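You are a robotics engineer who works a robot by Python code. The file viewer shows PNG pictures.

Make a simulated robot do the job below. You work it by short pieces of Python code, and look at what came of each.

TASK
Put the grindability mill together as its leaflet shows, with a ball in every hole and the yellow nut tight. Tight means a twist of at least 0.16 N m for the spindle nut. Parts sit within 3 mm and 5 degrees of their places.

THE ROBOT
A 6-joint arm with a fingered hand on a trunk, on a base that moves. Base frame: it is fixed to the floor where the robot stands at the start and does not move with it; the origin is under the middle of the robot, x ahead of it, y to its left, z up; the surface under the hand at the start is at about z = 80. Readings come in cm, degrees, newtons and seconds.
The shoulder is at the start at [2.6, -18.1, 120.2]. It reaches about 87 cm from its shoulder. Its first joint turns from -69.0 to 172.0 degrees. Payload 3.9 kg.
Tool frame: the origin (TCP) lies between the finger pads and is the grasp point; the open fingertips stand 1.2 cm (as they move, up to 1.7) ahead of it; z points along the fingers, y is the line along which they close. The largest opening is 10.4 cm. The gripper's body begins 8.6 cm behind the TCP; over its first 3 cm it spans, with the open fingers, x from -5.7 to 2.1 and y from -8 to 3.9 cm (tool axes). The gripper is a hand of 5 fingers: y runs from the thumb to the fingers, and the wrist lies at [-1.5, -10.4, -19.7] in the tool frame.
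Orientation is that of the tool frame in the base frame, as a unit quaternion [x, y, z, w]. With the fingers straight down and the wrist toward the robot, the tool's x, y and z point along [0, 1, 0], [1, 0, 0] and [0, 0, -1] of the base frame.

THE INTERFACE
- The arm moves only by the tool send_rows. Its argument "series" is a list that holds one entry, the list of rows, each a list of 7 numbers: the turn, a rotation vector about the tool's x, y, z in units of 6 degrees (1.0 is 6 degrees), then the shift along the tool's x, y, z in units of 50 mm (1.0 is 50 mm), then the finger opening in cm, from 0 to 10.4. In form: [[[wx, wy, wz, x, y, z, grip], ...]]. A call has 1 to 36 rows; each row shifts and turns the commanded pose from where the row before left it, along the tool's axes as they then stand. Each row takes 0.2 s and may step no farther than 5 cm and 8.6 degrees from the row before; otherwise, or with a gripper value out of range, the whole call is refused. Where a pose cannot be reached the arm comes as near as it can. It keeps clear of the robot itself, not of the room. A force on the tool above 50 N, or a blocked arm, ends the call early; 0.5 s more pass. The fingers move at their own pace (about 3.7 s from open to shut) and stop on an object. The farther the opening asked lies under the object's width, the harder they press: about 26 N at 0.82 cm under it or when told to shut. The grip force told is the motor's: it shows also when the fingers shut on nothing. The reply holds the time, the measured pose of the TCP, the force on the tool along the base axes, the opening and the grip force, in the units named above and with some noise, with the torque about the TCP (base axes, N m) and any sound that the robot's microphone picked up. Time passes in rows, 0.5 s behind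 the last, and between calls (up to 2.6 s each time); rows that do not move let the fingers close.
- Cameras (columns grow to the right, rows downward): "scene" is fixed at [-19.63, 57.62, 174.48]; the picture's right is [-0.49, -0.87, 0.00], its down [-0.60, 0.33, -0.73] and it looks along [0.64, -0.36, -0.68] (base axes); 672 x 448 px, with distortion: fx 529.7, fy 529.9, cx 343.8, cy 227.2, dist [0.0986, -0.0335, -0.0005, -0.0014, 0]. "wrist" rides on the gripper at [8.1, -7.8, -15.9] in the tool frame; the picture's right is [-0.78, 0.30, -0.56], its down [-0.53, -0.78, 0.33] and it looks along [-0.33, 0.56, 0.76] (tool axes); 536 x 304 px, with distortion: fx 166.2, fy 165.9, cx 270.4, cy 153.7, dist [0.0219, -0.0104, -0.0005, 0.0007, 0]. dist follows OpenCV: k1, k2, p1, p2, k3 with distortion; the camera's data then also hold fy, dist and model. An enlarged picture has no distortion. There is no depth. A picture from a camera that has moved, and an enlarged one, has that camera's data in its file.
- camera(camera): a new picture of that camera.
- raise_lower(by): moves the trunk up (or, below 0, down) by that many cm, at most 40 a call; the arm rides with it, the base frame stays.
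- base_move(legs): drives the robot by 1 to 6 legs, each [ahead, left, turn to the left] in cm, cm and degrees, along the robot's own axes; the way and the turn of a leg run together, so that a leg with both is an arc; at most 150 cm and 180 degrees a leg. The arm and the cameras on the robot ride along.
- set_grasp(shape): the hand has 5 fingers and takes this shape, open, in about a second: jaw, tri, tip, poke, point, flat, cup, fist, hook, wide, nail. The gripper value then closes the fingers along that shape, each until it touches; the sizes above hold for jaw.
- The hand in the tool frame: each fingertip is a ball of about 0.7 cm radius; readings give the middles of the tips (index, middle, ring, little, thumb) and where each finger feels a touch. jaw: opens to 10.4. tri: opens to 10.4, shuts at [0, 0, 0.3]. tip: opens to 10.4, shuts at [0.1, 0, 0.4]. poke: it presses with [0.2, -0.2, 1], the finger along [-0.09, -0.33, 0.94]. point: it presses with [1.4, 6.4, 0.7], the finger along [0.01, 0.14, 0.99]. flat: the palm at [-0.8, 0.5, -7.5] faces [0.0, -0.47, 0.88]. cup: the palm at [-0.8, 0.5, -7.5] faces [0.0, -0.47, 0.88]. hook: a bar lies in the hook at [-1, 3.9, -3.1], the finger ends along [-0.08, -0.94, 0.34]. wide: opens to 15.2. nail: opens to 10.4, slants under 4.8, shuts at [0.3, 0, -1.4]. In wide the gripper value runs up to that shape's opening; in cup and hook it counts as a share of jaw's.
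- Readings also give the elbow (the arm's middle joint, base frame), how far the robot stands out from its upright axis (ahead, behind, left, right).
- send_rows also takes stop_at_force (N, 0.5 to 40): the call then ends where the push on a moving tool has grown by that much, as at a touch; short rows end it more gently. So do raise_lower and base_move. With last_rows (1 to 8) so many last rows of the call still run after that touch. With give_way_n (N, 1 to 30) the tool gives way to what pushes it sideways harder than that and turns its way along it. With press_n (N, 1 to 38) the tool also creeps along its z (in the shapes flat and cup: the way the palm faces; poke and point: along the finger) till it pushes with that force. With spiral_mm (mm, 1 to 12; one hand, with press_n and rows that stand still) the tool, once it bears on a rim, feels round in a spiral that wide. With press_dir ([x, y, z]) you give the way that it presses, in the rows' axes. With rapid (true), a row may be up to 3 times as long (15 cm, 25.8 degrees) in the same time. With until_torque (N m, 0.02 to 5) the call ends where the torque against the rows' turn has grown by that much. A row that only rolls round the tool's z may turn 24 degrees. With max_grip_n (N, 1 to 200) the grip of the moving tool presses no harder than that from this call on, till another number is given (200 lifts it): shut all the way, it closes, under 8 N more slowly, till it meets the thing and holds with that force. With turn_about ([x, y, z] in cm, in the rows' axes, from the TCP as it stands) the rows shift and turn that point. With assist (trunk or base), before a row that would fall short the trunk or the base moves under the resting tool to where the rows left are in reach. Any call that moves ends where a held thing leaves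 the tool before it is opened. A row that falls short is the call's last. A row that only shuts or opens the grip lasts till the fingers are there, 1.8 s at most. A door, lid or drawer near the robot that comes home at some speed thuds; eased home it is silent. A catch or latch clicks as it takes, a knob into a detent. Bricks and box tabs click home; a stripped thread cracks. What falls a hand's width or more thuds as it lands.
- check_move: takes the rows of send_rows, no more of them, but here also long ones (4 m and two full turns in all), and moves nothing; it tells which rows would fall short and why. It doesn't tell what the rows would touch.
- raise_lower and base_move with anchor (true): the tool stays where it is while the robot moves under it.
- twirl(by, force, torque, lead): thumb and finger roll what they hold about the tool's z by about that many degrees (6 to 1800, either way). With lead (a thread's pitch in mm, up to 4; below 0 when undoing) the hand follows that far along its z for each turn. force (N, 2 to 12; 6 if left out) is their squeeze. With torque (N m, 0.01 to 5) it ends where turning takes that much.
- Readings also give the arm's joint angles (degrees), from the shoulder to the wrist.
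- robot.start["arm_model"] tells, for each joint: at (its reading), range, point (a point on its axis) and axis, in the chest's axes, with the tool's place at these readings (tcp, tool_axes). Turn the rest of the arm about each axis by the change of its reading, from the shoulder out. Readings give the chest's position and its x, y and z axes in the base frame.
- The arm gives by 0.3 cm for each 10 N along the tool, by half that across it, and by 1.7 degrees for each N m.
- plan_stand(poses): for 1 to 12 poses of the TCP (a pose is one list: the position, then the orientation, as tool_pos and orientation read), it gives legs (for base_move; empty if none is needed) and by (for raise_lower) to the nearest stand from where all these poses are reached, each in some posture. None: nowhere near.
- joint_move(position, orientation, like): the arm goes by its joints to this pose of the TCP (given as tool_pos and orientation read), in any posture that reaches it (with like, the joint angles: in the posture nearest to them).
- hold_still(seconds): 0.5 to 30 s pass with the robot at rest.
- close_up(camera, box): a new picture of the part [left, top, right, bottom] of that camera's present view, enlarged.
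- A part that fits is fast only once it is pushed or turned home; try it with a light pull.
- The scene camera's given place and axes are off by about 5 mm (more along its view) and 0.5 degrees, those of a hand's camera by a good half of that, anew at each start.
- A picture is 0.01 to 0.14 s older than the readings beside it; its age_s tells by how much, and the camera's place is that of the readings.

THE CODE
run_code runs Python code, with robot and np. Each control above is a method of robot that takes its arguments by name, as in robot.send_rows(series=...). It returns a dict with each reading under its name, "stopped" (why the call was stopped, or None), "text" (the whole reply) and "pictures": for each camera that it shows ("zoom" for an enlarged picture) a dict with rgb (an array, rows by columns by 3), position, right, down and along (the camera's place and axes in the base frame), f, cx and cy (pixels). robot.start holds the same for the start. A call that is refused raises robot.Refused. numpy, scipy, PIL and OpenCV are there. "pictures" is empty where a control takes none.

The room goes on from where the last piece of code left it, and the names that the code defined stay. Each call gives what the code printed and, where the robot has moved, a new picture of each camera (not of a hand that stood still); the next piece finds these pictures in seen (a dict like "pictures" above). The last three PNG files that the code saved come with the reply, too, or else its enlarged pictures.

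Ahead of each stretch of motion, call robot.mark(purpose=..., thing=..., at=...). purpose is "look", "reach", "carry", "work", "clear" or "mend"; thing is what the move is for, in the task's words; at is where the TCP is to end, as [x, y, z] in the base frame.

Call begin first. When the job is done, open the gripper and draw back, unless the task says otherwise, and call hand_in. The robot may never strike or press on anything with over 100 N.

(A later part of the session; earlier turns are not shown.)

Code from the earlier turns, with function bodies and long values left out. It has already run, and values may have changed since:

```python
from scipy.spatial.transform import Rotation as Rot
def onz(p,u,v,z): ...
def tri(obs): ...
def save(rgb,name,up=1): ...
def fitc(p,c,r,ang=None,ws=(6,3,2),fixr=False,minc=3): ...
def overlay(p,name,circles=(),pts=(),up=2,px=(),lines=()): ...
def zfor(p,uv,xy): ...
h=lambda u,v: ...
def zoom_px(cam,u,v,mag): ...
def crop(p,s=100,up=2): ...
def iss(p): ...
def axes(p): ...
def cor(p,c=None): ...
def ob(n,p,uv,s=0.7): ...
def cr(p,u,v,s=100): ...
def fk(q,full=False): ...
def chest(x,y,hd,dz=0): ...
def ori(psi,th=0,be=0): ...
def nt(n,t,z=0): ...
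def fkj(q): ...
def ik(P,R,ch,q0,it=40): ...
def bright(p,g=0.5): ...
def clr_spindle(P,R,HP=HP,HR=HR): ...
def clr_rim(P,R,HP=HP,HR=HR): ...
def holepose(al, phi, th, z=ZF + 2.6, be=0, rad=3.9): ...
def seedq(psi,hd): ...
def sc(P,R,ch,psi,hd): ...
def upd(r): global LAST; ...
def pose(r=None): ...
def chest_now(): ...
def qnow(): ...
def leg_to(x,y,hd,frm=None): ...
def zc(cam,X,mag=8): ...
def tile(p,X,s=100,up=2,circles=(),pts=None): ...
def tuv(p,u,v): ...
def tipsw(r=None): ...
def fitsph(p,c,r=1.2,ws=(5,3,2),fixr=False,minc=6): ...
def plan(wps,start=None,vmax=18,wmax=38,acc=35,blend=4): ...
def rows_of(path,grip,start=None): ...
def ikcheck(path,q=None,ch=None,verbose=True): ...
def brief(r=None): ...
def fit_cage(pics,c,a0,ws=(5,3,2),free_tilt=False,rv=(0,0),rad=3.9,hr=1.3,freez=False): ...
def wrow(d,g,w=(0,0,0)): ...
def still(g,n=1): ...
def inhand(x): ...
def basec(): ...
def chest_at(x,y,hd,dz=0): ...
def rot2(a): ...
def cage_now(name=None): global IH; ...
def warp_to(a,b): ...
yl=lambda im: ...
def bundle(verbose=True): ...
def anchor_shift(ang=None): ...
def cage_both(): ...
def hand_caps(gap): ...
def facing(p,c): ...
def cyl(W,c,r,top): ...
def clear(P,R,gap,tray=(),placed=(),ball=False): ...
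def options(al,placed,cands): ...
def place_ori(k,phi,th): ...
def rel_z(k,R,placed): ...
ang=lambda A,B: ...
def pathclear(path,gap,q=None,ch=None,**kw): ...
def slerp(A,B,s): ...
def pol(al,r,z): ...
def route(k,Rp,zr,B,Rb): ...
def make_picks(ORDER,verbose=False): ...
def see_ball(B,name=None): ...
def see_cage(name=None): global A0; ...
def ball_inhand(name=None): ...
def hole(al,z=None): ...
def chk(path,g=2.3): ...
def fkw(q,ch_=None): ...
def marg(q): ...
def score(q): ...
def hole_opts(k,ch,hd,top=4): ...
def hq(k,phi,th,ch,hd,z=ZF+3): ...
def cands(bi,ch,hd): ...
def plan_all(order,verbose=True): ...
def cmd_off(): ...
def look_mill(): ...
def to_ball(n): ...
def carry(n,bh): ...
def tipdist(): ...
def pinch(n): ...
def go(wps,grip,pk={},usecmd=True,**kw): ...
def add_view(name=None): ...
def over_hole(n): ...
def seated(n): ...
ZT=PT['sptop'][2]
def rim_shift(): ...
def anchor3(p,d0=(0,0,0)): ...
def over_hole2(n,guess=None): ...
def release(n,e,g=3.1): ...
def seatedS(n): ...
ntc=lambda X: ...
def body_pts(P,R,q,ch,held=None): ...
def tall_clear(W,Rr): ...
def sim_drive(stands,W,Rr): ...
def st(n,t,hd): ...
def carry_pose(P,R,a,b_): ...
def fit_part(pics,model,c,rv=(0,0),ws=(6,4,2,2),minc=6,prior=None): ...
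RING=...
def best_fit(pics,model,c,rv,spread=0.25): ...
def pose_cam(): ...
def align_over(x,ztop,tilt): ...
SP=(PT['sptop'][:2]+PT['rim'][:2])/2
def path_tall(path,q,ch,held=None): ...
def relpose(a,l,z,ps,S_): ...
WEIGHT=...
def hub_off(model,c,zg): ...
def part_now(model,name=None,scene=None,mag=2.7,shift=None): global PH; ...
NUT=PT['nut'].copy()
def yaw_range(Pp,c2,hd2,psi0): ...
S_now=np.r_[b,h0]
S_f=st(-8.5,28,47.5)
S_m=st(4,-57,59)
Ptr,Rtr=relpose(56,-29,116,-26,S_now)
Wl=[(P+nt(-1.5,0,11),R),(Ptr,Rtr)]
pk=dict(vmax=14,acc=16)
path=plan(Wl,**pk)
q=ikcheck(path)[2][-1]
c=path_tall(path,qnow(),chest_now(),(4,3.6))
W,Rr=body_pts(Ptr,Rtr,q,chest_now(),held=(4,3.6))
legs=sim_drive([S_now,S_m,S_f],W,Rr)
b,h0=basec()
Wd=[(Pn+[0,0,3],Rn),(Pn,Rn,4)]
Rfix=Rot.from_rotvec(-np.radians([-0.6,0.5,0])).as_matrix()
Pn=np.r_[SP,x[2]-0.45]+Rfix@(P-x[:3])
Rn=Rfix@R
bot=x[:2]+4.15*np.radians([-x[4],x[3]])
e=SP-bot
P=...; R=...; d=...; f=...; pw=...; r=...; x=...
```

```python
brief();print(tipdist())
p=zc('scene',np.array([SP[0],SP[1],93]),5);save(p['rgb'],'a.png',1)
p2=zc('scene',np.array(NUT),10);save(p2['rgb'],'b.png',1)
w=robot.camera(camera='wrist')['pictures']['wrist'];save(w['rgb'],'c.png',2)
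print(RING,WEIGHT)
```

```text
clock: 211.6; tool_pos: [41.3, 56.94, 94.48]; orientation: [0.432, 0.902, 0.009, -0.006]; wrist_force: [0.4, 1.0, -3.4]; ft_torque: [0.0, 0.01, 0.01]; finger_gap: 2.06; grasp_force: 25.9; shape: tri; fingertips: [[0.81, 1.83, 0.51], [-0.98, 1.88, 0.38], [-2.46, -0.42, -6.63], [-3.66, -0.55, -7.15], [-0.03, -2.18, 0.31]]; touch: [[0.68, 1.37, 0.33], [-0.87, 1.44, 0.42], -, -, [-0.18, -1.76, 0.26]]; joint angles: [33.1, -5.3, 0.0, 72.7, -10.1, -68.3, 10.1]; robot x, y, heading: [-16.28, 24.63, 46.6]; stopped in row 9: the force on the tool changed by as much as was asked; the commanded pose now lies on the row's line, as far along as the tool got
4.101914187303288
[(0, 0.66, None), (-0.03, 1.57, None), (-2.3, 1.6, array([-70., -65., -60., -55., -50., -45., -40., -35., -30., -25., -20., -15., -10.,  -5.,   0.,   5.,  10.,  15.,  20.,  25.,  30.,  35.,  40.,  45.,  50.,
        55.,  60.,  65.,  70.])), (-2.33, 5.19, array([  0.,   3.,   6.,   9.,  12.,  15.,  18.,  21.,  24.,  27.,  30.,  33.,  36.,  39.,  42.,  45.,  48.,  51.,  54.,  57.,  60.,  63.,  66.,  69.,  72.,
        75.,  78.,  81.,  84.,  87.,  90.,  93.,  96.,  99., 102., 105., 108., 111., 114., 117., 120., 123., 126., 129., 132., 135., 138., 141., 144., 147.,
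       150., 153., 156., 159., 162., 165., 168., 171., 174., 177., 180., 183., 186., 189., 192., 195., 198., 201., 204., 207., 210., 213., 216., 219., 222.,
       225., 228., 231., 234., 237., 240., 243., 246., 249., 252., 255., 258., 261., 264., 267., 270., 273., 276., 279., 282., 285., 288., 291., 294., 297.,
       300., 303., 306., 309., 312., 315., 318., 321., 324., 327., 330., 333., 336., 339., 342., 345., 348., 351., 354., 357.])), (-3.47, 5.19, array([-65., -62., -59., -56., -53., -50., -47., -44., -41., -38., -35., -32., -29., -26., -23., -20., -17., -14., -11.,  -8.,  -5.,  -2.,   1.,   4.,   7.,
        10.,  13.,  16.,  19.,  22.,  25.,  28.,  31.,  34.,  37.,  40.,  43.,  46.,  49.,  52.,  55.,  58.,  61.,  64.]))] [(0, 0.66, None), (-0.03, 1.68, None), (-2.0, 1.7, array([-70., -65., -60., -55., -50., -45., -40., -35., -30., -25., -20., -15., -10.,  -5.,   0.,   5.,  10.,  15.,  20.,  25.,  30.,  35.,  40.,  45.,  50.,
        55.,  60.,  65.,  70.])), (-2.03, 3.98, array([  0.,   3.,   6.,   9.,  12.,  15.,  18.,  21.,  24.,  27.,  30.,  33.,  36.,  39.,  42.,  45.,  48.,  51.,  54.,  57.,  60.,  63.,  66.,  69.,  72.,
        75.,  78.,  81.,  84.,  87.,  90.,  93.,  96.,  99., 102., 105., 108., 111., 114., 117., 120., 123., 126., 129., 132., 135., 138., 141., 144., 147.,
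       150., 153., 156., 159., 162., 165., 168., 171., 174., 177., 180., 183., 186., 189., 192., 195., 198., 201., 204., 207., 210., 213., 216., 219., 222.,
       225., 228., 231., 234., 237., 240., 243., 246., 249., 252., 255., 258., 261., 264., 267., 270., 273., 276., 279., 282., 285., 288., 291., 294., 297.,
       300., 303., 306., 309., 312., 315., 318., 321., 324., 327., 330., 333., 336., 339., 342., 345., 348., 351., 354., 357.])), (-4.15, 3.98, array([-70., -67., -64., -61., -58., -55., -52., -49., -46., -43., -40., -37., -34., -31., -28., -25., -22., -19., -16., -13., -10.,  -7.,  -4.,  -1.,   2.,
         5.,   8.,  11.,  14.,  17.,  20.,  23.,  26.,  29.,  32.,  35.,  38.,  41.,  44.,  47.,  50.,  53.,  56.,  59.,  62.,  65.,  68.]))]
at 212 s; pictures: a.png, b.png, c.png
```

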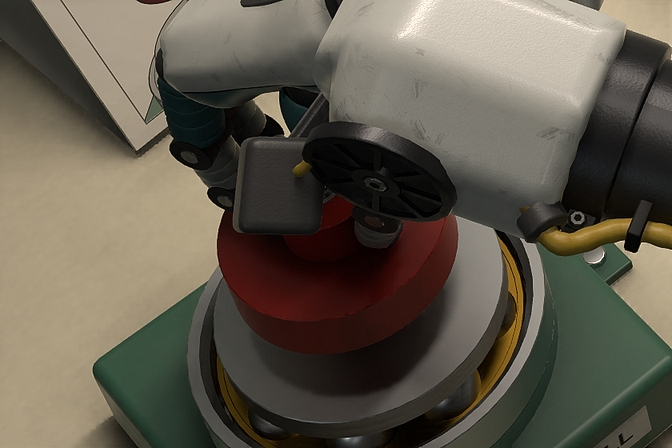

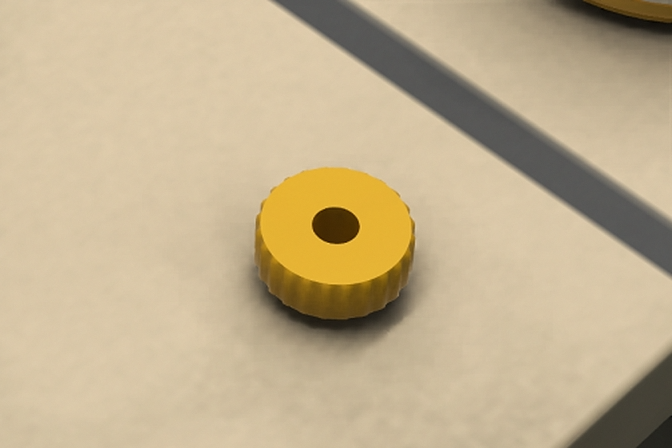

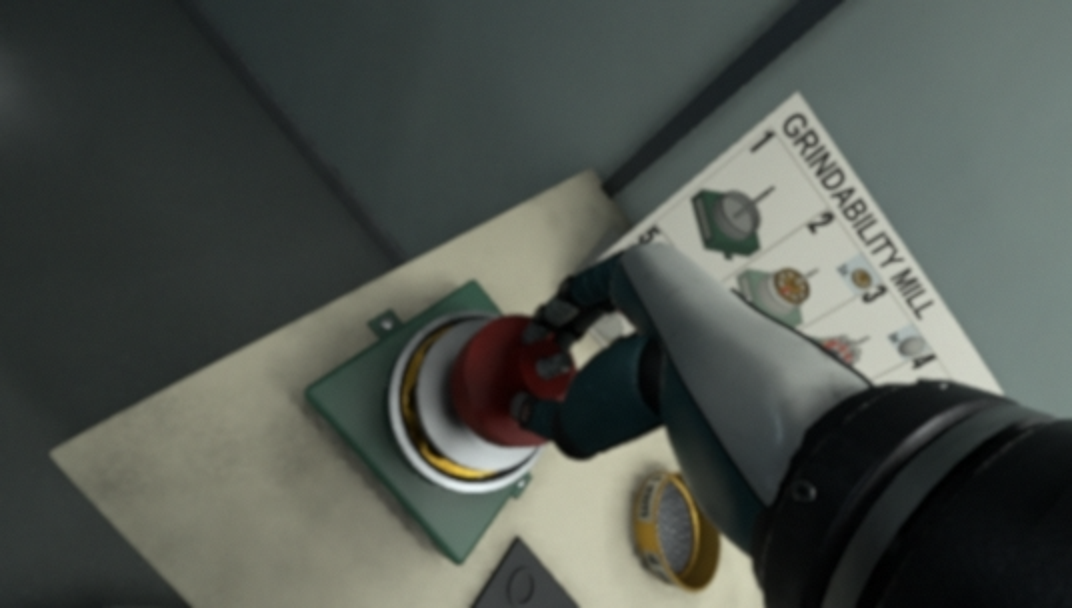

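```python
P,R=pose();print(basec(),NUT)
NUT=np.array(NUT,float)
f=fitc(p2,NUT,0.53,ws=(6,3,2));print(f['c'],f['r']);f=fitc(p2,NUT,1.7,ws=(6,3,2));print(f['c'],f['r'])
for psi in (-20,-10,0,10,20,38,60,80,90,100,110):
    Rn=ori(psi);G=np.r_[NUT[:2],81.46]
    path=plan([(P+[0,0,7],R),(G+[0,0,12],Rn),(G,Rn)],start=(P,R))
    print(psi,end=': ');e,m,Qs=ikcheck(path)
    for ps2 in (60,80,100):
        R2=ori(ps2);T=np.r_[SP,98.5]
        path2=plan([(G+[0,0,12],Rn),(T+[0,0,5],R2),(T,R2)],start=(G,Rn))
        print('      back',ps2,end=': ');ikcheck(path2,q=Qs[-1])
```

```text
(array([-16.27,  25.04]), np.float64(46.55187925606574)) [42.92 11.13 81.78]
[42.92 11.15 81.78] 0.5336209456280738
[42.92 11.15 81.78] 1.7046599949211365
-20: 20 rows; ik err 0.01 margins [ 34.   9.  28. 149.  27.  73.] max step [11. 13.  7.  7.  6. 16.] end [-19.  37.  93.  -2. -64.  83.] low link 97
      back 60: 20 rows; ik err 0.01 margins [ 32.  15.  27. 148.  27.  70.] max step [11. 12.  6.  6.  6. 17.] end [ 37.  -1.  77.   8. -78. -12.] low link 97
      back 80: 20 rows; ik err 0.01 margins [ 31.  20.  27. 141.  26.  69.] max step [11. 12.  8.  7.  4. 18.] end [ 41.   4.  72.  23. -82. -32.] low link 97
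      back 100: 23 rows; ik err 34.77 margins [ 0.  0. 26. 26. 42.  0.] max step [10. 17. 10. 69. 10. 32.] end [ -66.  147.   69. -138.  -29.  172.] low link 97
-10: 20 rows; ik err 1.62 margins [ 21.   9.  27. 147.  28.  63.] max step [16. 21.  7.  5. 10. 23.] end [-23.  40.  94.   1. -56.  77.] low link 97
      back 60: 20 rows; ik err 2.95 margins [ 20.  15.  26. 147.  27.  61.] max step [16. 23.  6.  5.  8. 23.] end [ 37.  -1.  77.   8. -78. -12.] low link 97
      back 80: 20 rows; ik err 37.64 margins [ 0.  0. 26. 32. 50.  0.] max step [16. 23. 12. 80. 10. 23.] end [ -66.  147.   74. -132.  -18.  172.] low link 97
      back 100: 21 rows; ik err 34.77 margins [ 0.  0. 27. 26. 53.  0.] max step [13. 20. 13. 80.  9. 30.] end [ -66.  147.   69. -138.  -29.  172.] low link 97
0: 20 rows; ik err 4.99 margins [ 25.   9.  27. 146.  29.  81.] max step [17. 19.  7.  6. 12. 24.] end [-26.  43.  94.   4. -48.  71.] low link 97
      back 60: 20 rows; ik err 5.50 margins [  8.  15.  26. 144.  28.  50.] max step [23. 29.  7. 14. 14. 40.] end [ 37.  -1.  77.   8. -78. -12.] low link 97
      back 80: 20 rows; ik err 5.89 margins [  8.  20.  26. 141.  26.  50.] max step [22. 29.  7. 14. 13. 40.] end [ 41.   4.  72.  23. -82. -32.] low link 97
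      back 100: 20 rows; ik err 34.77 margins [ 0.  0. 27. 26. 63.  0.] max step [21. 29. 13. 83. 12. 35.] end [ -66.  147.   69. -138.  -29.  172.] low link 97
10: 20 rows; ik err 19.39 margins [  0.   9.  27. 136.  30.   5.] max step [23. 21.  9. 19. 19. 40.] end [-66. 105.  92. -28. -33. 167.] low link 103
      back 60: 20 rows; ik err 16.83 margins [  0.  15.  26. 136.  27.   5.] max step [17. 18. 10. 22. 13. 40.] end [ 37.  -1.  77.   8. -78. -12.] low link 103
      back 80: 20 rows; ik err 16.83 margins [  0.  20.  27. 135.  26.   5.] max step [17. 16. 10. 22. 10. 40.] end [ 41.   4.  72.  23. -82. -32.] low link 103
      back 100: 20 rows; ik err 34.77 margins [ 0.  0. 27. 26. 75.  0.] max step [17. 22. 10. 63. 10. 50.] end [ -66.  147.   69. -138.  -29.  172.] low link 103
20: 20 rows; ik err 7.96 margins [  8.   9.  27. 141.  30.  65.] max step [21. 24.  8. 19. 18. 43.] end [-30.  50.  93.  15. -33.  53.] low link 97
      back 60: 20 rows; ik err 18.75 margins [  0.   0.  28. 131.  79.   0.] max step [15. 18.  8. 20.  6. 33.] end [-66. 147.  82. -26.  -8. 172.] low link 97
      back 80: 20 rows; ik err 9.76 margins [ 11.  20.  27. 130.  25.  77.] max step [15. 18.  7. 15. 13. 33.] end [ 41.   4.  72.  23. -82. -32.] low link 97
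      back 100: 20 rows; ik err 10.15 margins [ 11.  24.  28. 121.  21.  77.] max step [17. 18.  9. 19. 16. 33.] end [ 47.   7.  62.  35. -87. -52.] low link 97
38: 20 rows; ik err 9.40 margins [12.  9. 28. 78. 31. 16.] max step [ 18.  15.  28. 104.  32. 109.] end [-29.  60.  72. -86.  18. 149.] low link 97
      back 60: 20 rows; ik err 10.58 margins [12. 30. 48.  8. 35.  0.] max step [18. 13. 11. 54. 17. 39.] end [  37.   15.   70. -156.   72.  161.] low link 97
      back 80: 20 rows; ik err 19.66 margins [ 0.  0. 45. 46. 91.  0.] max step [18. 15. 11. 77. 17. 68.] end [-66. 147.  89. 112.  24.  30.] low link 97
      back 100: 20 rows; ik err 17.24 margins [ 0.  0. 37. 45. 81.  0.] max step [ 18.  24.  11. 109.  17.  90.] end [-66. 147.  76.  68.  34.  51.] low link 97
60: 20 rows; ik err 8.36 margins [12.  9. 31.  0. 31. 76.] max step [26. 34. 24. 88. 29. 80.] end [-28.  62.  88.  84. -26. -31.] low link 97
      back 60: 20 rows; ik err 26.88 margins [ 0.  0. 36.  0. 90. 83.] max step [14. 24. 11. 67. 12. 45.] end [-66. 147.  95. 159.  23.  13.] low link 97
      back 80: 20 rows; ik err 19.66 margins [ 0.  0. 36.  0. 90. 80.] max step [14. 24.  9. 67. 12. 45.] end [-66. 147.  89. 112.  24.  30.] low link 97
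      back 100: 20 rows; ik err 17.24 margins [ 0.  0. 36.  0. 81. 77.] max step [14. 24. 10. 67. 12. 48.] end [-66. 147.  76.  68.  34.  51.] low link 97
80: 20 rows; ik err 30.40 margins [ 0.  9. 33.  0. 31. 47.] max step [14. 21. 15. 80. 18. 70.] end [ -66.  124.   61.  164.  -36. -125.] low link 105
      back 60: 20 rows; ik err 29.40 margins [ 0.  0. 36.  0. 76. 48.] max step [16. 16. 16. 20.  9. 26.] end [-66. 147.  95. 159.  23.  13.] low link 106
      back 80: 20 rows; ik err 29.40 margins [ 0.  0. 34.  0. 76. 48.] max step [16. 16. 16. 44. 10. 44.] end [-66. 147.  89. 112.  24.  30.] low link 106
      back 100: 20 rows; ik err 40.42 margins [ 0.  0. 51.  0. 69. 48.] max step [16. 16. 16.  0.  9. 21.] end [-66. 147.  61. 164. -44. -91.] low link 106
90: 20 rows; ik err 30.10 margins [ 0.  9. 35.  0. 31. 44.] max step [22. 30. 11. 60. 24. 41.] end [ -66.  124.   58.  164.  -43. -128.] low link 106
      back 60: 20 rows; ik err 36.93 margins [ 0.  0. 51.  0. 69. 45.] max step [21. 14. 16. 13.  8. 31.] end [-66. 147.  76. 164. -11. -72.] low link 108
      back 80: 20 rows; ik err 38.55 margins [ 0.  0. 54.  0. 69. 45.] max step [20. 13. 15. 10.  7. 28.] end [-66. 147.  69. 164. -28. -82.] low link 108
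      back 100: 20 rows; ik err 40.42 margins [ 0.  0. 56.  0. 69. 45.] max step [18. 13. 13.  5.  6. 24.] end [-66. 147.  61. 164. -44. -91.] low link 108
100: 20 rows; ik err 0.01 margins [32.  9. 37. 24. 31. 84.] max step [ 9. 12.  8. 22. 10. 22.] end [ -5.  56.  66.  99. -67. -88.] low link 97
      back 60: 20 rows; ik err 0.01 margins [34. 15. 39. 27. 26. 85.] max step [ 8. 11.  6. 19.  9. 17.] end [ 37.  -1.  77.   8. -78. -12.] low link 97
      back 80: 20 rows; ik err 0.01 margins [36. 20. 43. 29. 23. 85.] max step [ 8. 11.  6. 16.  7. 13.] end [ 41.   4.  72.  23. -82. -32.] low link 97
      back 100: 20 rows; ik err 0.01 margins [38. 24. 46. 32. 18. 85.] max step [ 9. 11.  7. 14.  8. 12.] end [ 47.   7.  62.  35. -87. -52.] low link 97
110: 20 rows; ik err 0.01 margins [47.  9. 38. 43. 30. 74.] max step [ 6. 10.  8. 13.  8. 14.] end [  3.  53.  60.  94. -77. -98.] low link 97
      back 60: 20 rows; ik err 0.01 margins [48. 15. 41. 44. 26. 75.] max step [ 6.  8.  7. 11.  6. 12.] end [ 37.  -1.  77.   8. -78. -12.] low link 97
      back 80: 20 rows; ik err 0.01 margins [49. 20. 45. 45. 23. 75.] max step [ 6.  8.  7.  9.  5. 10.] end [ 41.   4.  72.  23. -82. -32.] low link 97
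      back 100: 20 rows; ik err 0.01 margins [50. 24. 49. 46. 18. 75.] max step [6. 8. 7. 9. 5. 8.] end [ 47.   7.  62.  35. -87. -52.] low link 97
at 212 s; pictures: none, as the robot has not moved
```

```python
s=robot.camera(camera='scene')['pictures']['scene']
Rn=ori(110);G=np.r_[NUT[:2],81.46]
path=plan([(P+[0,0,7],R),(G+[0,0,12],Rn),(G,Rn)],start=(P,R));e,m,Qs=ikcheck(path)
q,e,pts=ik(G,Rn,chest_now(),Qs[-1]);print(np.round(pts,1))
overlay(cor(s),'a.png',pts=pts,up=2,lines=[[x[0] for x in path]])
```

```text
20 rows; ik err 0.01 margins [47.  9. 38. 43. 30. 74.] max step [ 6. 10.  8. 13.  8. 14.] end [  3.  53.  60.  94. -77. -98.] low link 97
[[ -7.5  18.3 134.3]
 [ -2.4  13.5 134.3]
 [ 19.4  -1.9 114.5]
 [ 28.6  -0.8 110.3]
 [ 47.9   1.8 101.2]
 [ 46.8   4.9  96.8]]
at 212 s; pictures: a.png
```

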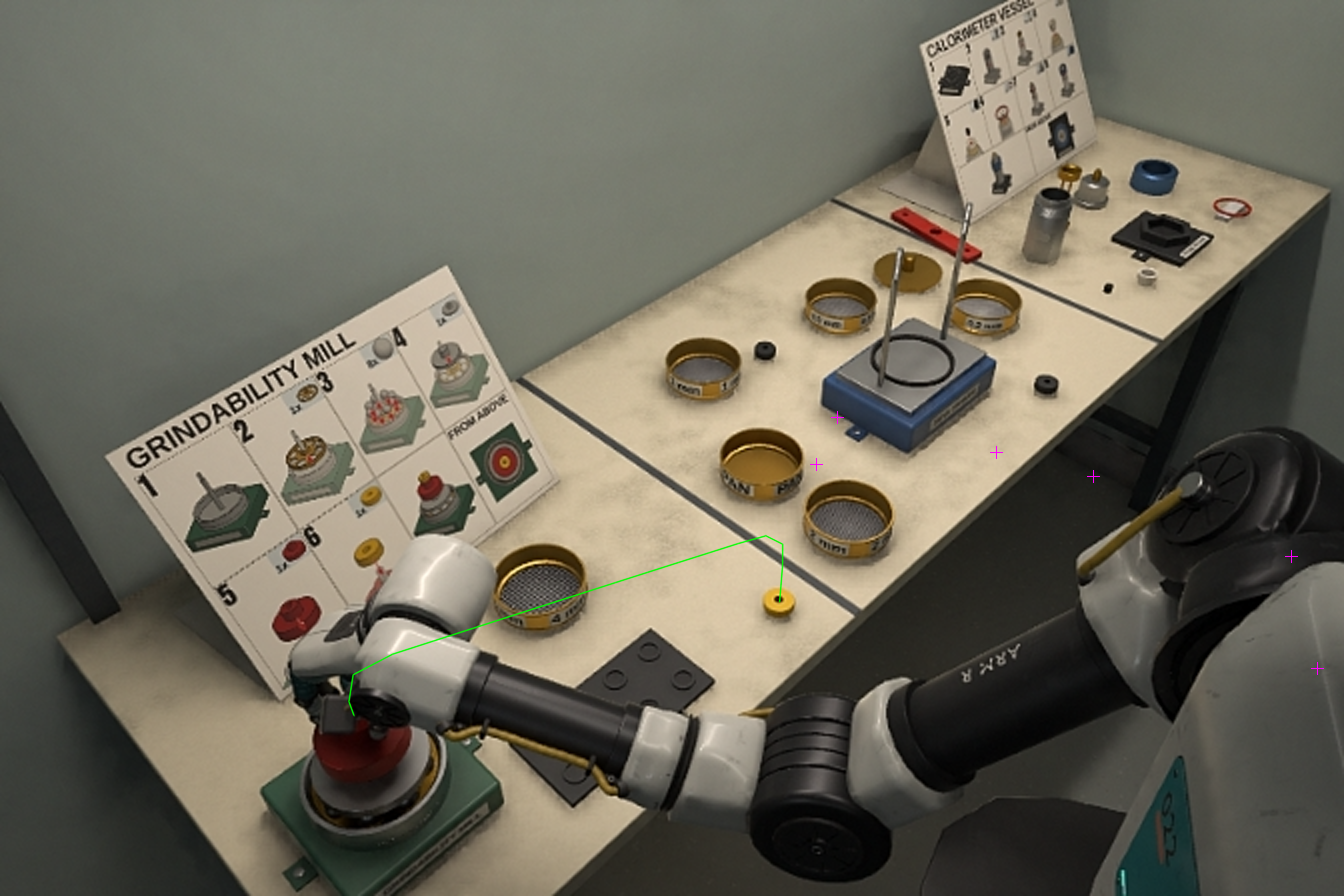

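```python
print('rod foot',onz(cor(s),441,192.5,87))
P,R=pose()
robot.mark(purpose='clear',thing='red weight',at=[float(x) for x in P+[0,0,7]])
r=upd(robot.send_rows(series=[still(5.2,1)]));brief();print(tipdist())
p=zc('wrist',np.r_[SP,94],3);save(p['rgb'],'a.png',2)
```

```text
rod foot [ 63.34 -17.75  87.  ]
clock: 213.3; tool_pos: [41.14, 57.08, 94.32]; orientation: [0.433, 0.901, 0.01, -0.004]; wrist_force: [0.0, 0.2, 0.4]; mean force: [-0.06, -0.26, -0.6]; ft_torque: [-0.01, -0.01, 0.01]; finger_gap: 5.22; grasp_force: 0.1; shape: tri; fingertips: [[0.82, 3.3, 0.33], [-0.99, 3.32, 0.42], [-2.55, -0.69, -5.59], [-3.69, -0.65, -6.31], [-0.02, -3.42, 0.3]]; joint angles: [33.2, -5.4, 0.0, 72.3, -10.2, -67.9, 10.2]; robot x, y, heading: [-16.28, 24.63, 46.6]
6.772362955424052
at 213 s; pictures: scene, wrist, a.png
```

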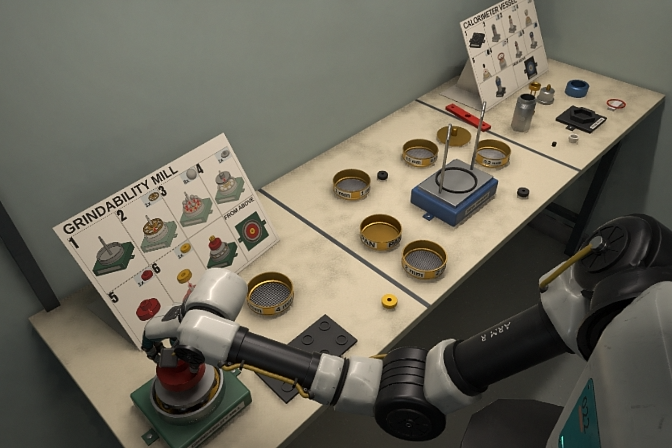

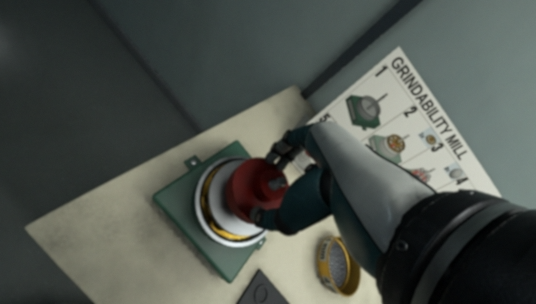

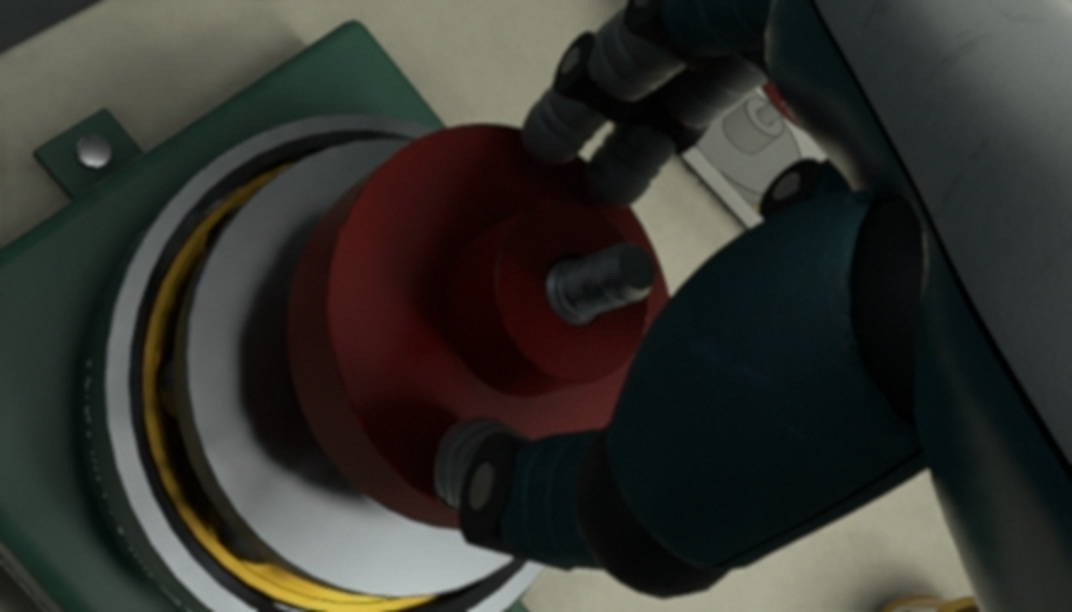

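```python
P,R=pose();Rn=ori(110);G=np.r_[NUT[:2],81.46]
robot.mark(purpose='reach',thing='yellow nut',at=[float(x) for x in G])
r=go([(P+[0,0,8.5],R,12),(G+[0,0,12],Rn),(G+[0,0,4.0],Rn,10)],5.2,pk=dict(vmax=22,blend=3.5))
r=upd(robot.set_grasp(shape='tip'));brief()
p=zc('scene',np.array([SP[0],SP[1],91.5]),5);save(p['rgb'],'a.png',1.5)
pw=zc('wrist',NUT,4);f=fitc(pw,NUT,1.7,ws=(12,6,3,2));print(f['c'],f['r'],f['n']);overlay(pw,'b.png',[(NUT,1.7),(NUT,.53)])
ps=zc('scene',NUT+[0,0,1],6);save(ps['rgb'],'c.png',1.5)
```

```text
20 rows; off [0.07 0.19 0.01] [ 0.02 -0.11 -0.08]
clock: 218.4; tool_pos: [42.99, 11.32, 85.47]; orientation: [-0.173, 0.985, 0.0, 0.001]; wrist_force: [0.8, -0.6, 0.3]; ft_torque: [0.0, 0.02, 0.04]; finger_gap: 5.22; grasp_force: 0.0; shape: tri; fingertips: [[0.82, 3.3, 0.33], [-0.99, 3.32, 0.42], [-2.48, -0.73, -5.48], [-3.51, -0.81, -6.19], [-0.02, -3.42, 0.3]]; joint angles: [-5.6, 60.7, 0.0, 71.6, 101.8, -72.5, -90.9]; robot x, y, heading: [-16.28, 24.63, 46.6]
clock: 219.3; tool_pos: [43.03, 11.3, 85.48]; orientation: [-0.173, 0.985, 0.0, 0.001]; wrist_force: [0.1, 0.3, -0.1]; ft_torque: [0.0, 0.0, -0.01]; finger_gap: 9.33; grasp_force: 0.1; shape: tip; fingertips: [[-0.03, 5.83, 0.16], [-0.88, -0.42, -4.46], [-2.48, -0.73, -5.48], [-3.51, -0.81, -6.19], [-0.01, -5.93, 0.23]]; joint angles: [-5.5, 60.7, 0.0, 71.6, 101.7, -72.5, -90.9]; robot x, y, heading: [-16.28, 24.63, 46.6]
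[42.96 11.29 81.78] 1.7221073638446922 78
at 221 s; pictures: scene, wrist, a.png, b.png, c.png
```

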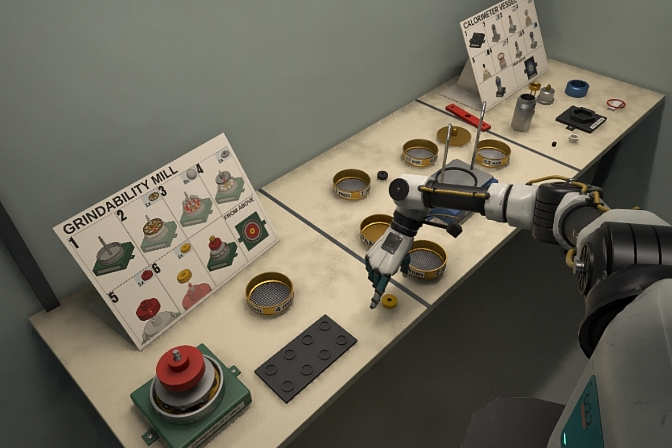

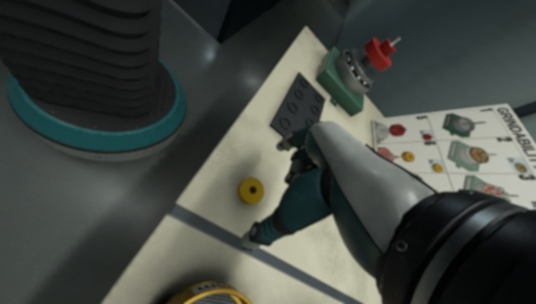

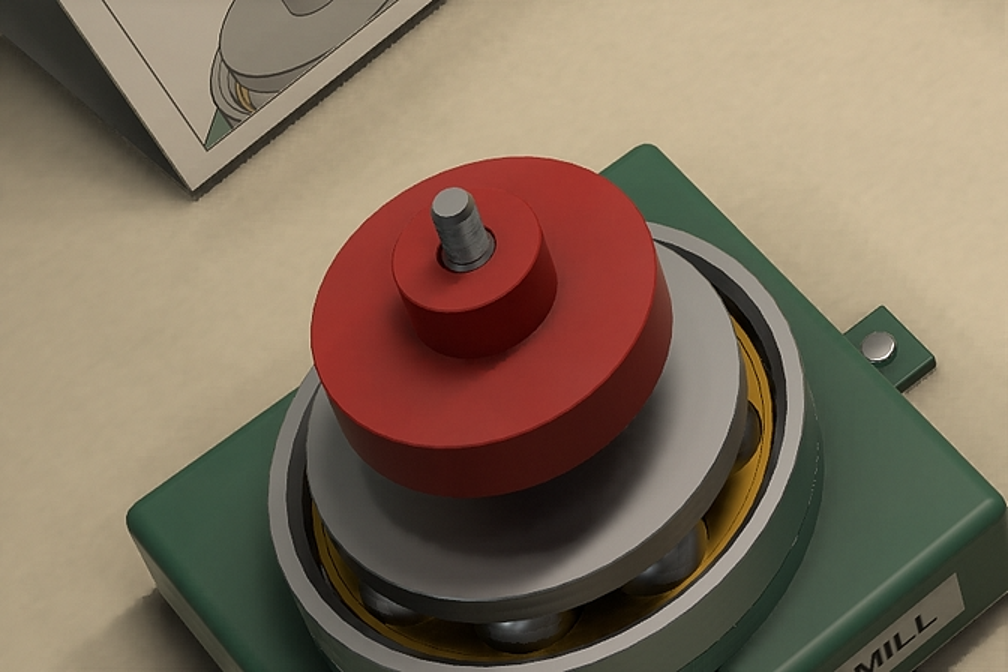

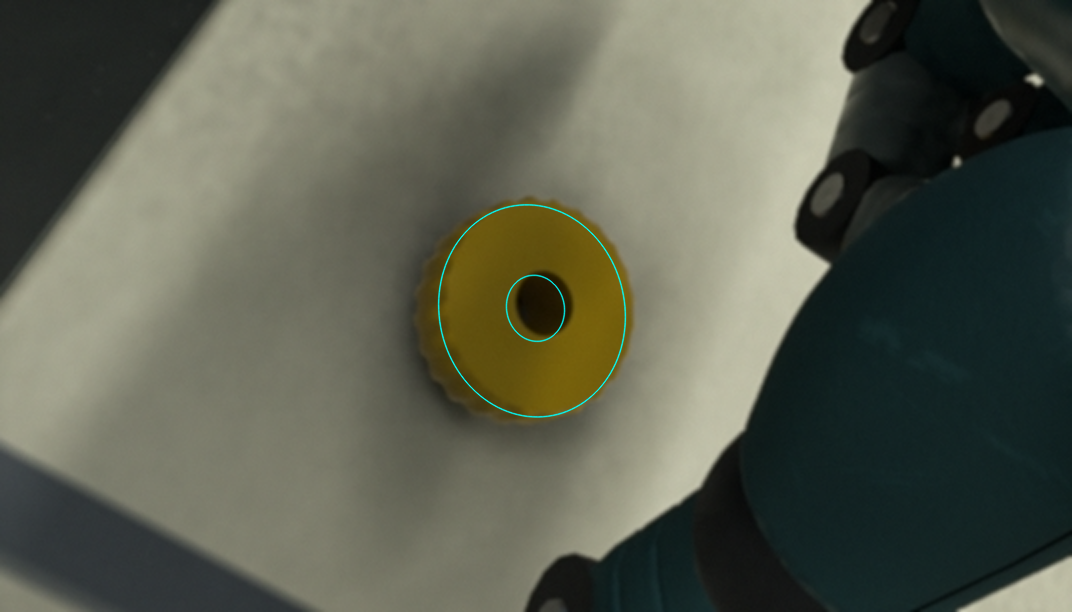

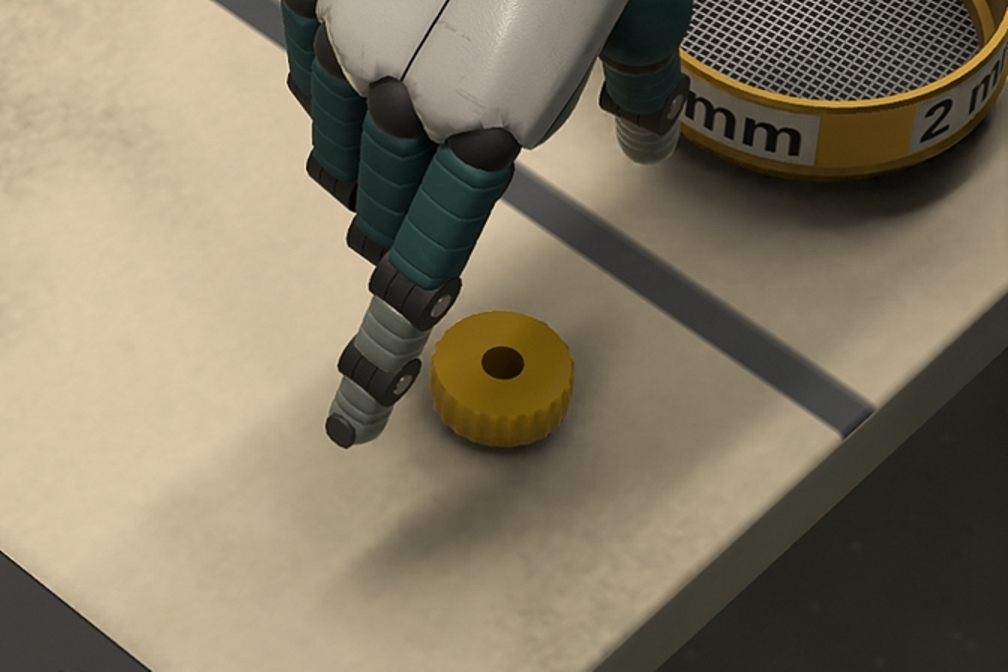

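```python
pw=zc('wrist',NUT,6);fw=fitc(pw,NUT,0.53,ws=(12,6,3,2));print(fw['c'],fw['r'],fw['n']);fw2=fitc(pw,fw['c'],1.7,ws=(6,3,2));print(fw2['c'],fw2['r'])
ps=zc('scene',NUT,12);fs=fitc(ps,NUT,0.53,ws=(6,3,2));print(tri([(pw,*fw['uv']),(ps,*fs['uv'])]))
print([pose_cam() for _ in range(3)])
c=fs['c'];overlay(ps,'a.png',[(c,1.7),(c-[0,0,1.3],1.75),(c-[0,0,1.78],1.0)],up=2)
c=np.r_[SP,ZT];p=zc('scene',c-[0,0,1],14);f=fitc(p,c,0.42,ws=(8,4,2));print('top',f['c'],f['r'])
f=fitc(p,np.r_[SP,95.1],1.68,ws=(8,4,2));print('hub',f['c'],f['r'],zfor(p,f['uv'],SP))
f=fitc(p,np.r_[SP,95.1],.66,ang=np.arange(60,240,4.),ws=(8,4,2));print('bore',f['c'],f['r'],zfor(p,f['uv'],SP))
save(p['rgb'],'b.png',2)
pw2=zc('wrist',np.r_[SP,91],6);save(pw2['rgb'],'c.png',2)
```

```text
[42.98 11.3  81.78] 0.5278087406758338 90
[42.97 11.29 81.78] 1.7098477137740589
(array([42.9 , 11.2 , 81.91]), array([0.06, 0.06]))
[array([43.04, 11.49, 85.5 ]), array([43.04, 11.49, 85.5 ]), array([43.04, 11.49, 85.5 ])]
top [41.12 56.8  97.06] 0.39763550547959686
hub [41.17 56.82 95.1 ] 1.6834277118380572 (np.float64(95.16578790679165), np.float64(0.01596193369732893))
bore [41.17 56.8  95.1 ] 0.5952353517479315 (np.float64(95.15969240409609), np.float64(0.005585637295306949))
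at 225 s; pictures: a.png, b.png, c.png
```

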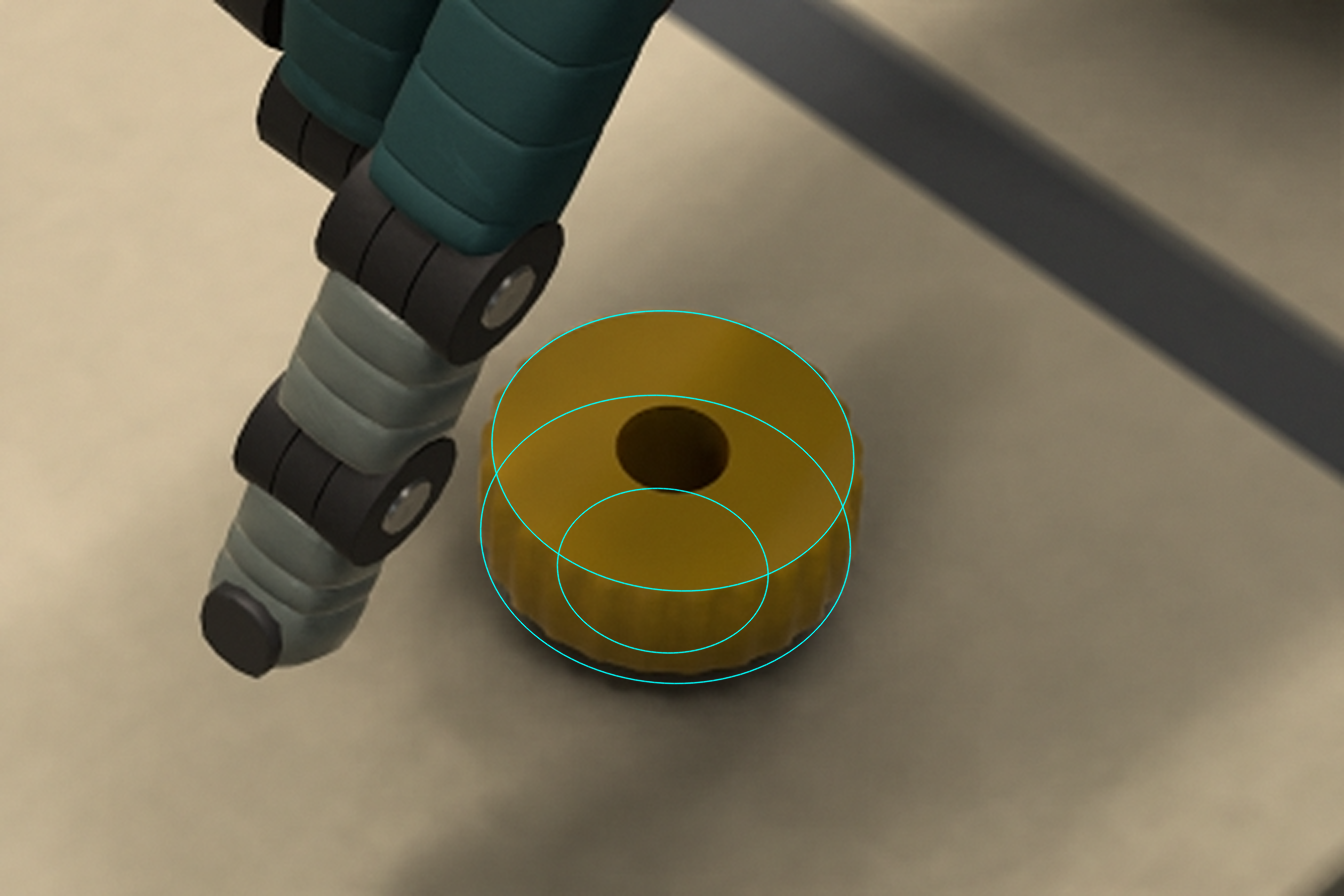

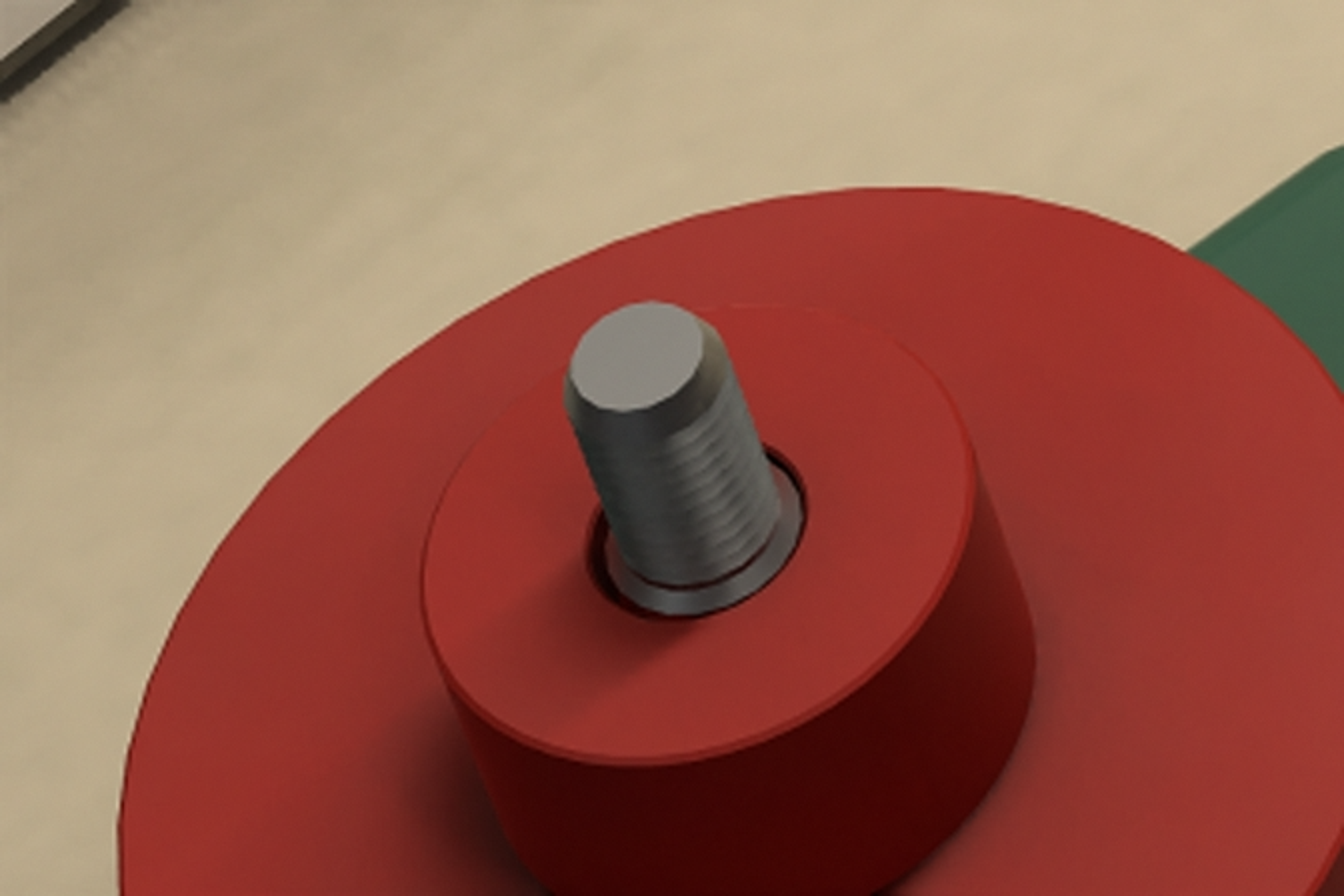

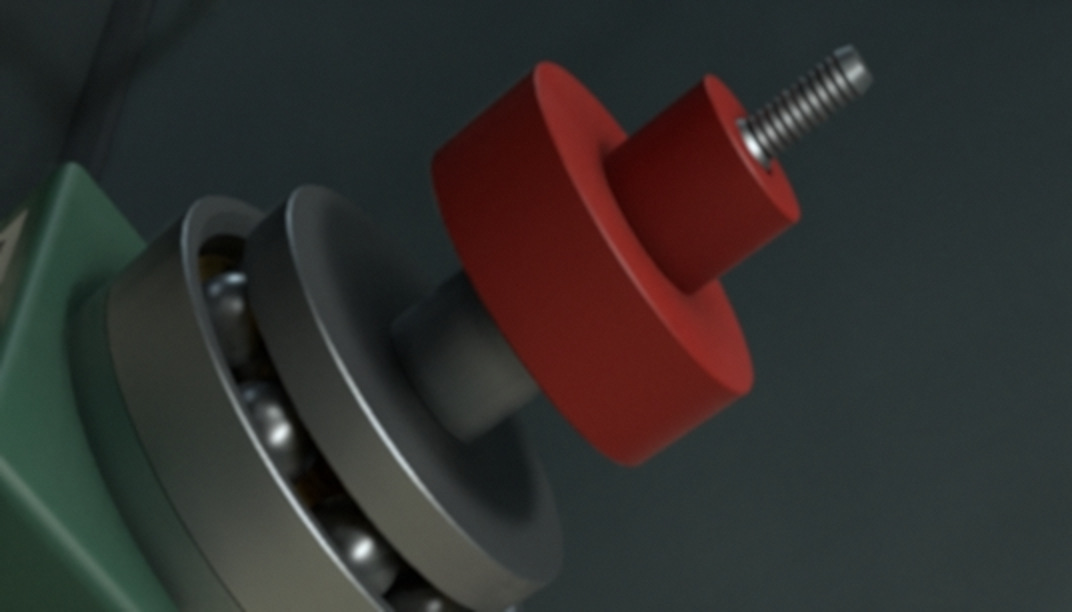

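```python
P,R=pose();d=np.array([-0.06,-0.12,81.52-85.49])
r=go([(P+d,Rn)],4.8,pk=dict(vmax=3,acc=8),usecmd=False)
pw=zc('wrist',NUT,4);fw=fitc(pw,NUT,0.53,ws=(12,6,3,2));print(fw['c'],fw['r'],fw['n']);Pc=pose_cam();print(Pc,'nut in tool',pose()[1].T@(fw['c']-Pc))
overlay(pw,'a.png',[(fw['c'],1.7)],tipsw()[[0,4]]+Pc-pose()[0])
ps=zc('scene',NUT,8);overlay(ps,'b.png',[],tipsw()[[0,4]],up=1.5)
```

```text
9 rows; off [-0.11  0.02 -0.08] [0.11 0.02 0.04]
clock: 229.2; tool_pos: [42.86, 11.2, 81.43]; orientation: [-0.174, 0.985, 0.001, 0.0]; wrist_force: [-0.1, 0.4, 0.2]; ft_torque: [-0.01, 0.02, -0.01]; finger_gap: 4.77; grasp_force: 0.0; shape: tip; fingertips: [[-0.03, 3.15, 0.4], [-0.93, -0.44, -4.6], [-2.52, -0.7, -5.6], [-3.69, -0.83, -6.1], [0.06, -3.22, 0.31]]; joint angles: [1.0, 53.6, 0.0, 62.2, 94.7, -75.6, -96.6]; robot x, y, heading: [-16.28, 24.63, 46.6]
[43.02 11.21 81.78] 0.5220580066111583 90
[43.   11.29 81.47] nut in tool [ 0.01 -0.08 -0.31]
at 229 s; pictures: scene, wrist, a.png, b.png
```

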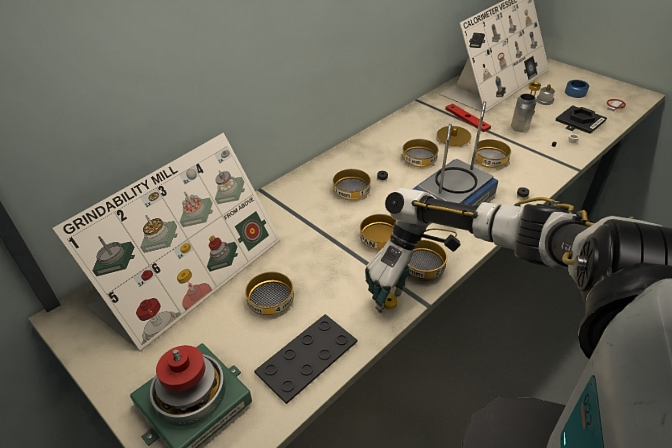

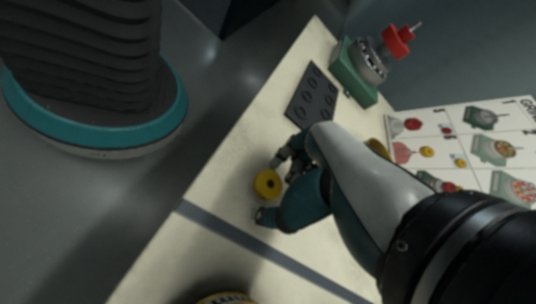

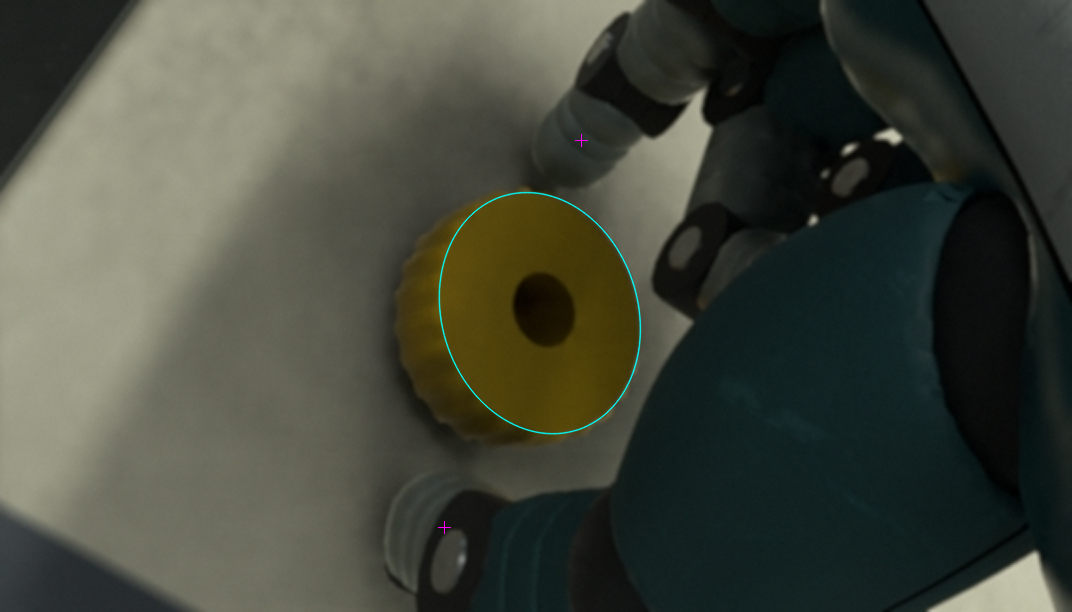

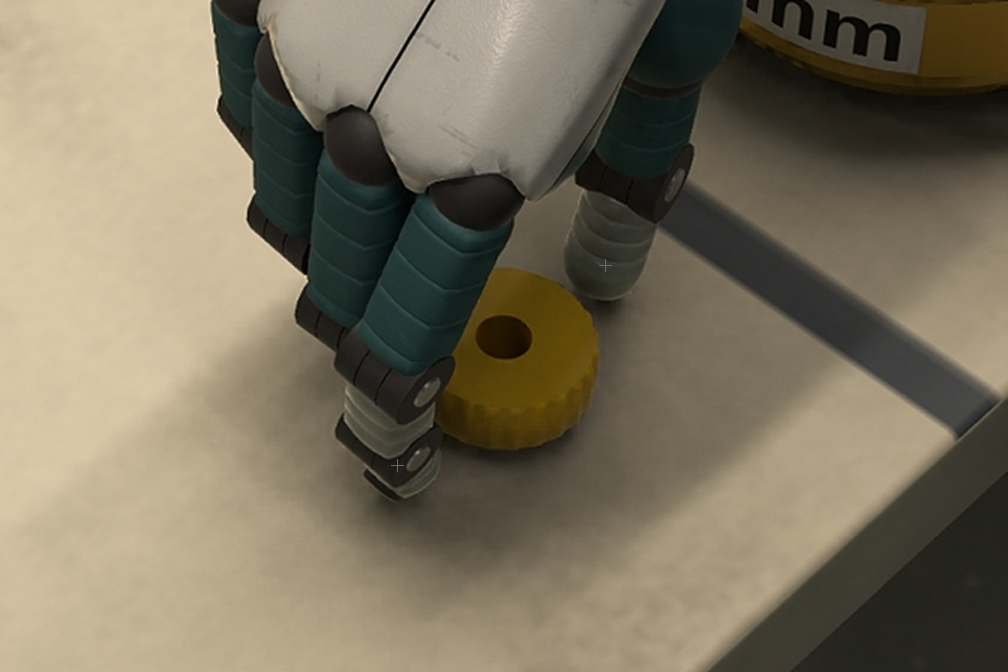

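```python
r=upd(robot.send_rows(series=[still(0.0,1)],max_grip_n=12));brief();print(tipdist())
pw=zc('wrist',NUT,4);fw=fitc(pw,NUT,0.53,ws=(12,6,3,2));print(fw['c'],fw['r'],fw['n']);Pc=pose_cam();print(Pc,'nut in tool',pose()[1].T@(fw['c']-Pc))
overlay(pw,'a.png',[(fw['c'],1.7)],tipsw()[[0,4]]+Pc-pose()[0])
ps=zc('scene',NUT,8);overlay(ps,'b.png',[],tipsw()[[0,4]],up=1.5)
```

```text
clock: 230.7; tool_pos: [42.91, 11.19, 81.42]; orientation: [-0.174, 0.985, 0.001, 0.001]; wrist_force: [-0.5, 0.0, 0.4]; mean force: [-0.03, -0.08, 0.27]; ft_torque: [-0.02, 0.02, 0.02]; finger_gap: 3.16; grasp_force: 12.1; shape: tip; fingertips: [[0.08, 2.12, 0.39], [-0.85, -0.37, -5.22], [-2.53, -0.69, -6.04], [-3.65, -0.72, -6.64], [-0.03, -2.18, 0.32]]; touch: [[0.15, 1.78, 0.41], -, -, -, [0.01, -1.68, 0.31]]; joint angles: [1.1, 53.6, 0.0, 62.1, 94.6, -75.7, -96.6]; robot x, y, heading: [-16.28, 24.63, 46.6]
4.301976290032292
[43.03 11.22 81.78] 0.5225344055930212 90
[43.08 11.28 81.47] nut in tool [ 0.06 -0.04 -0.31]
at 231 s; pictures: scene, wrist, a.png, b.png
```

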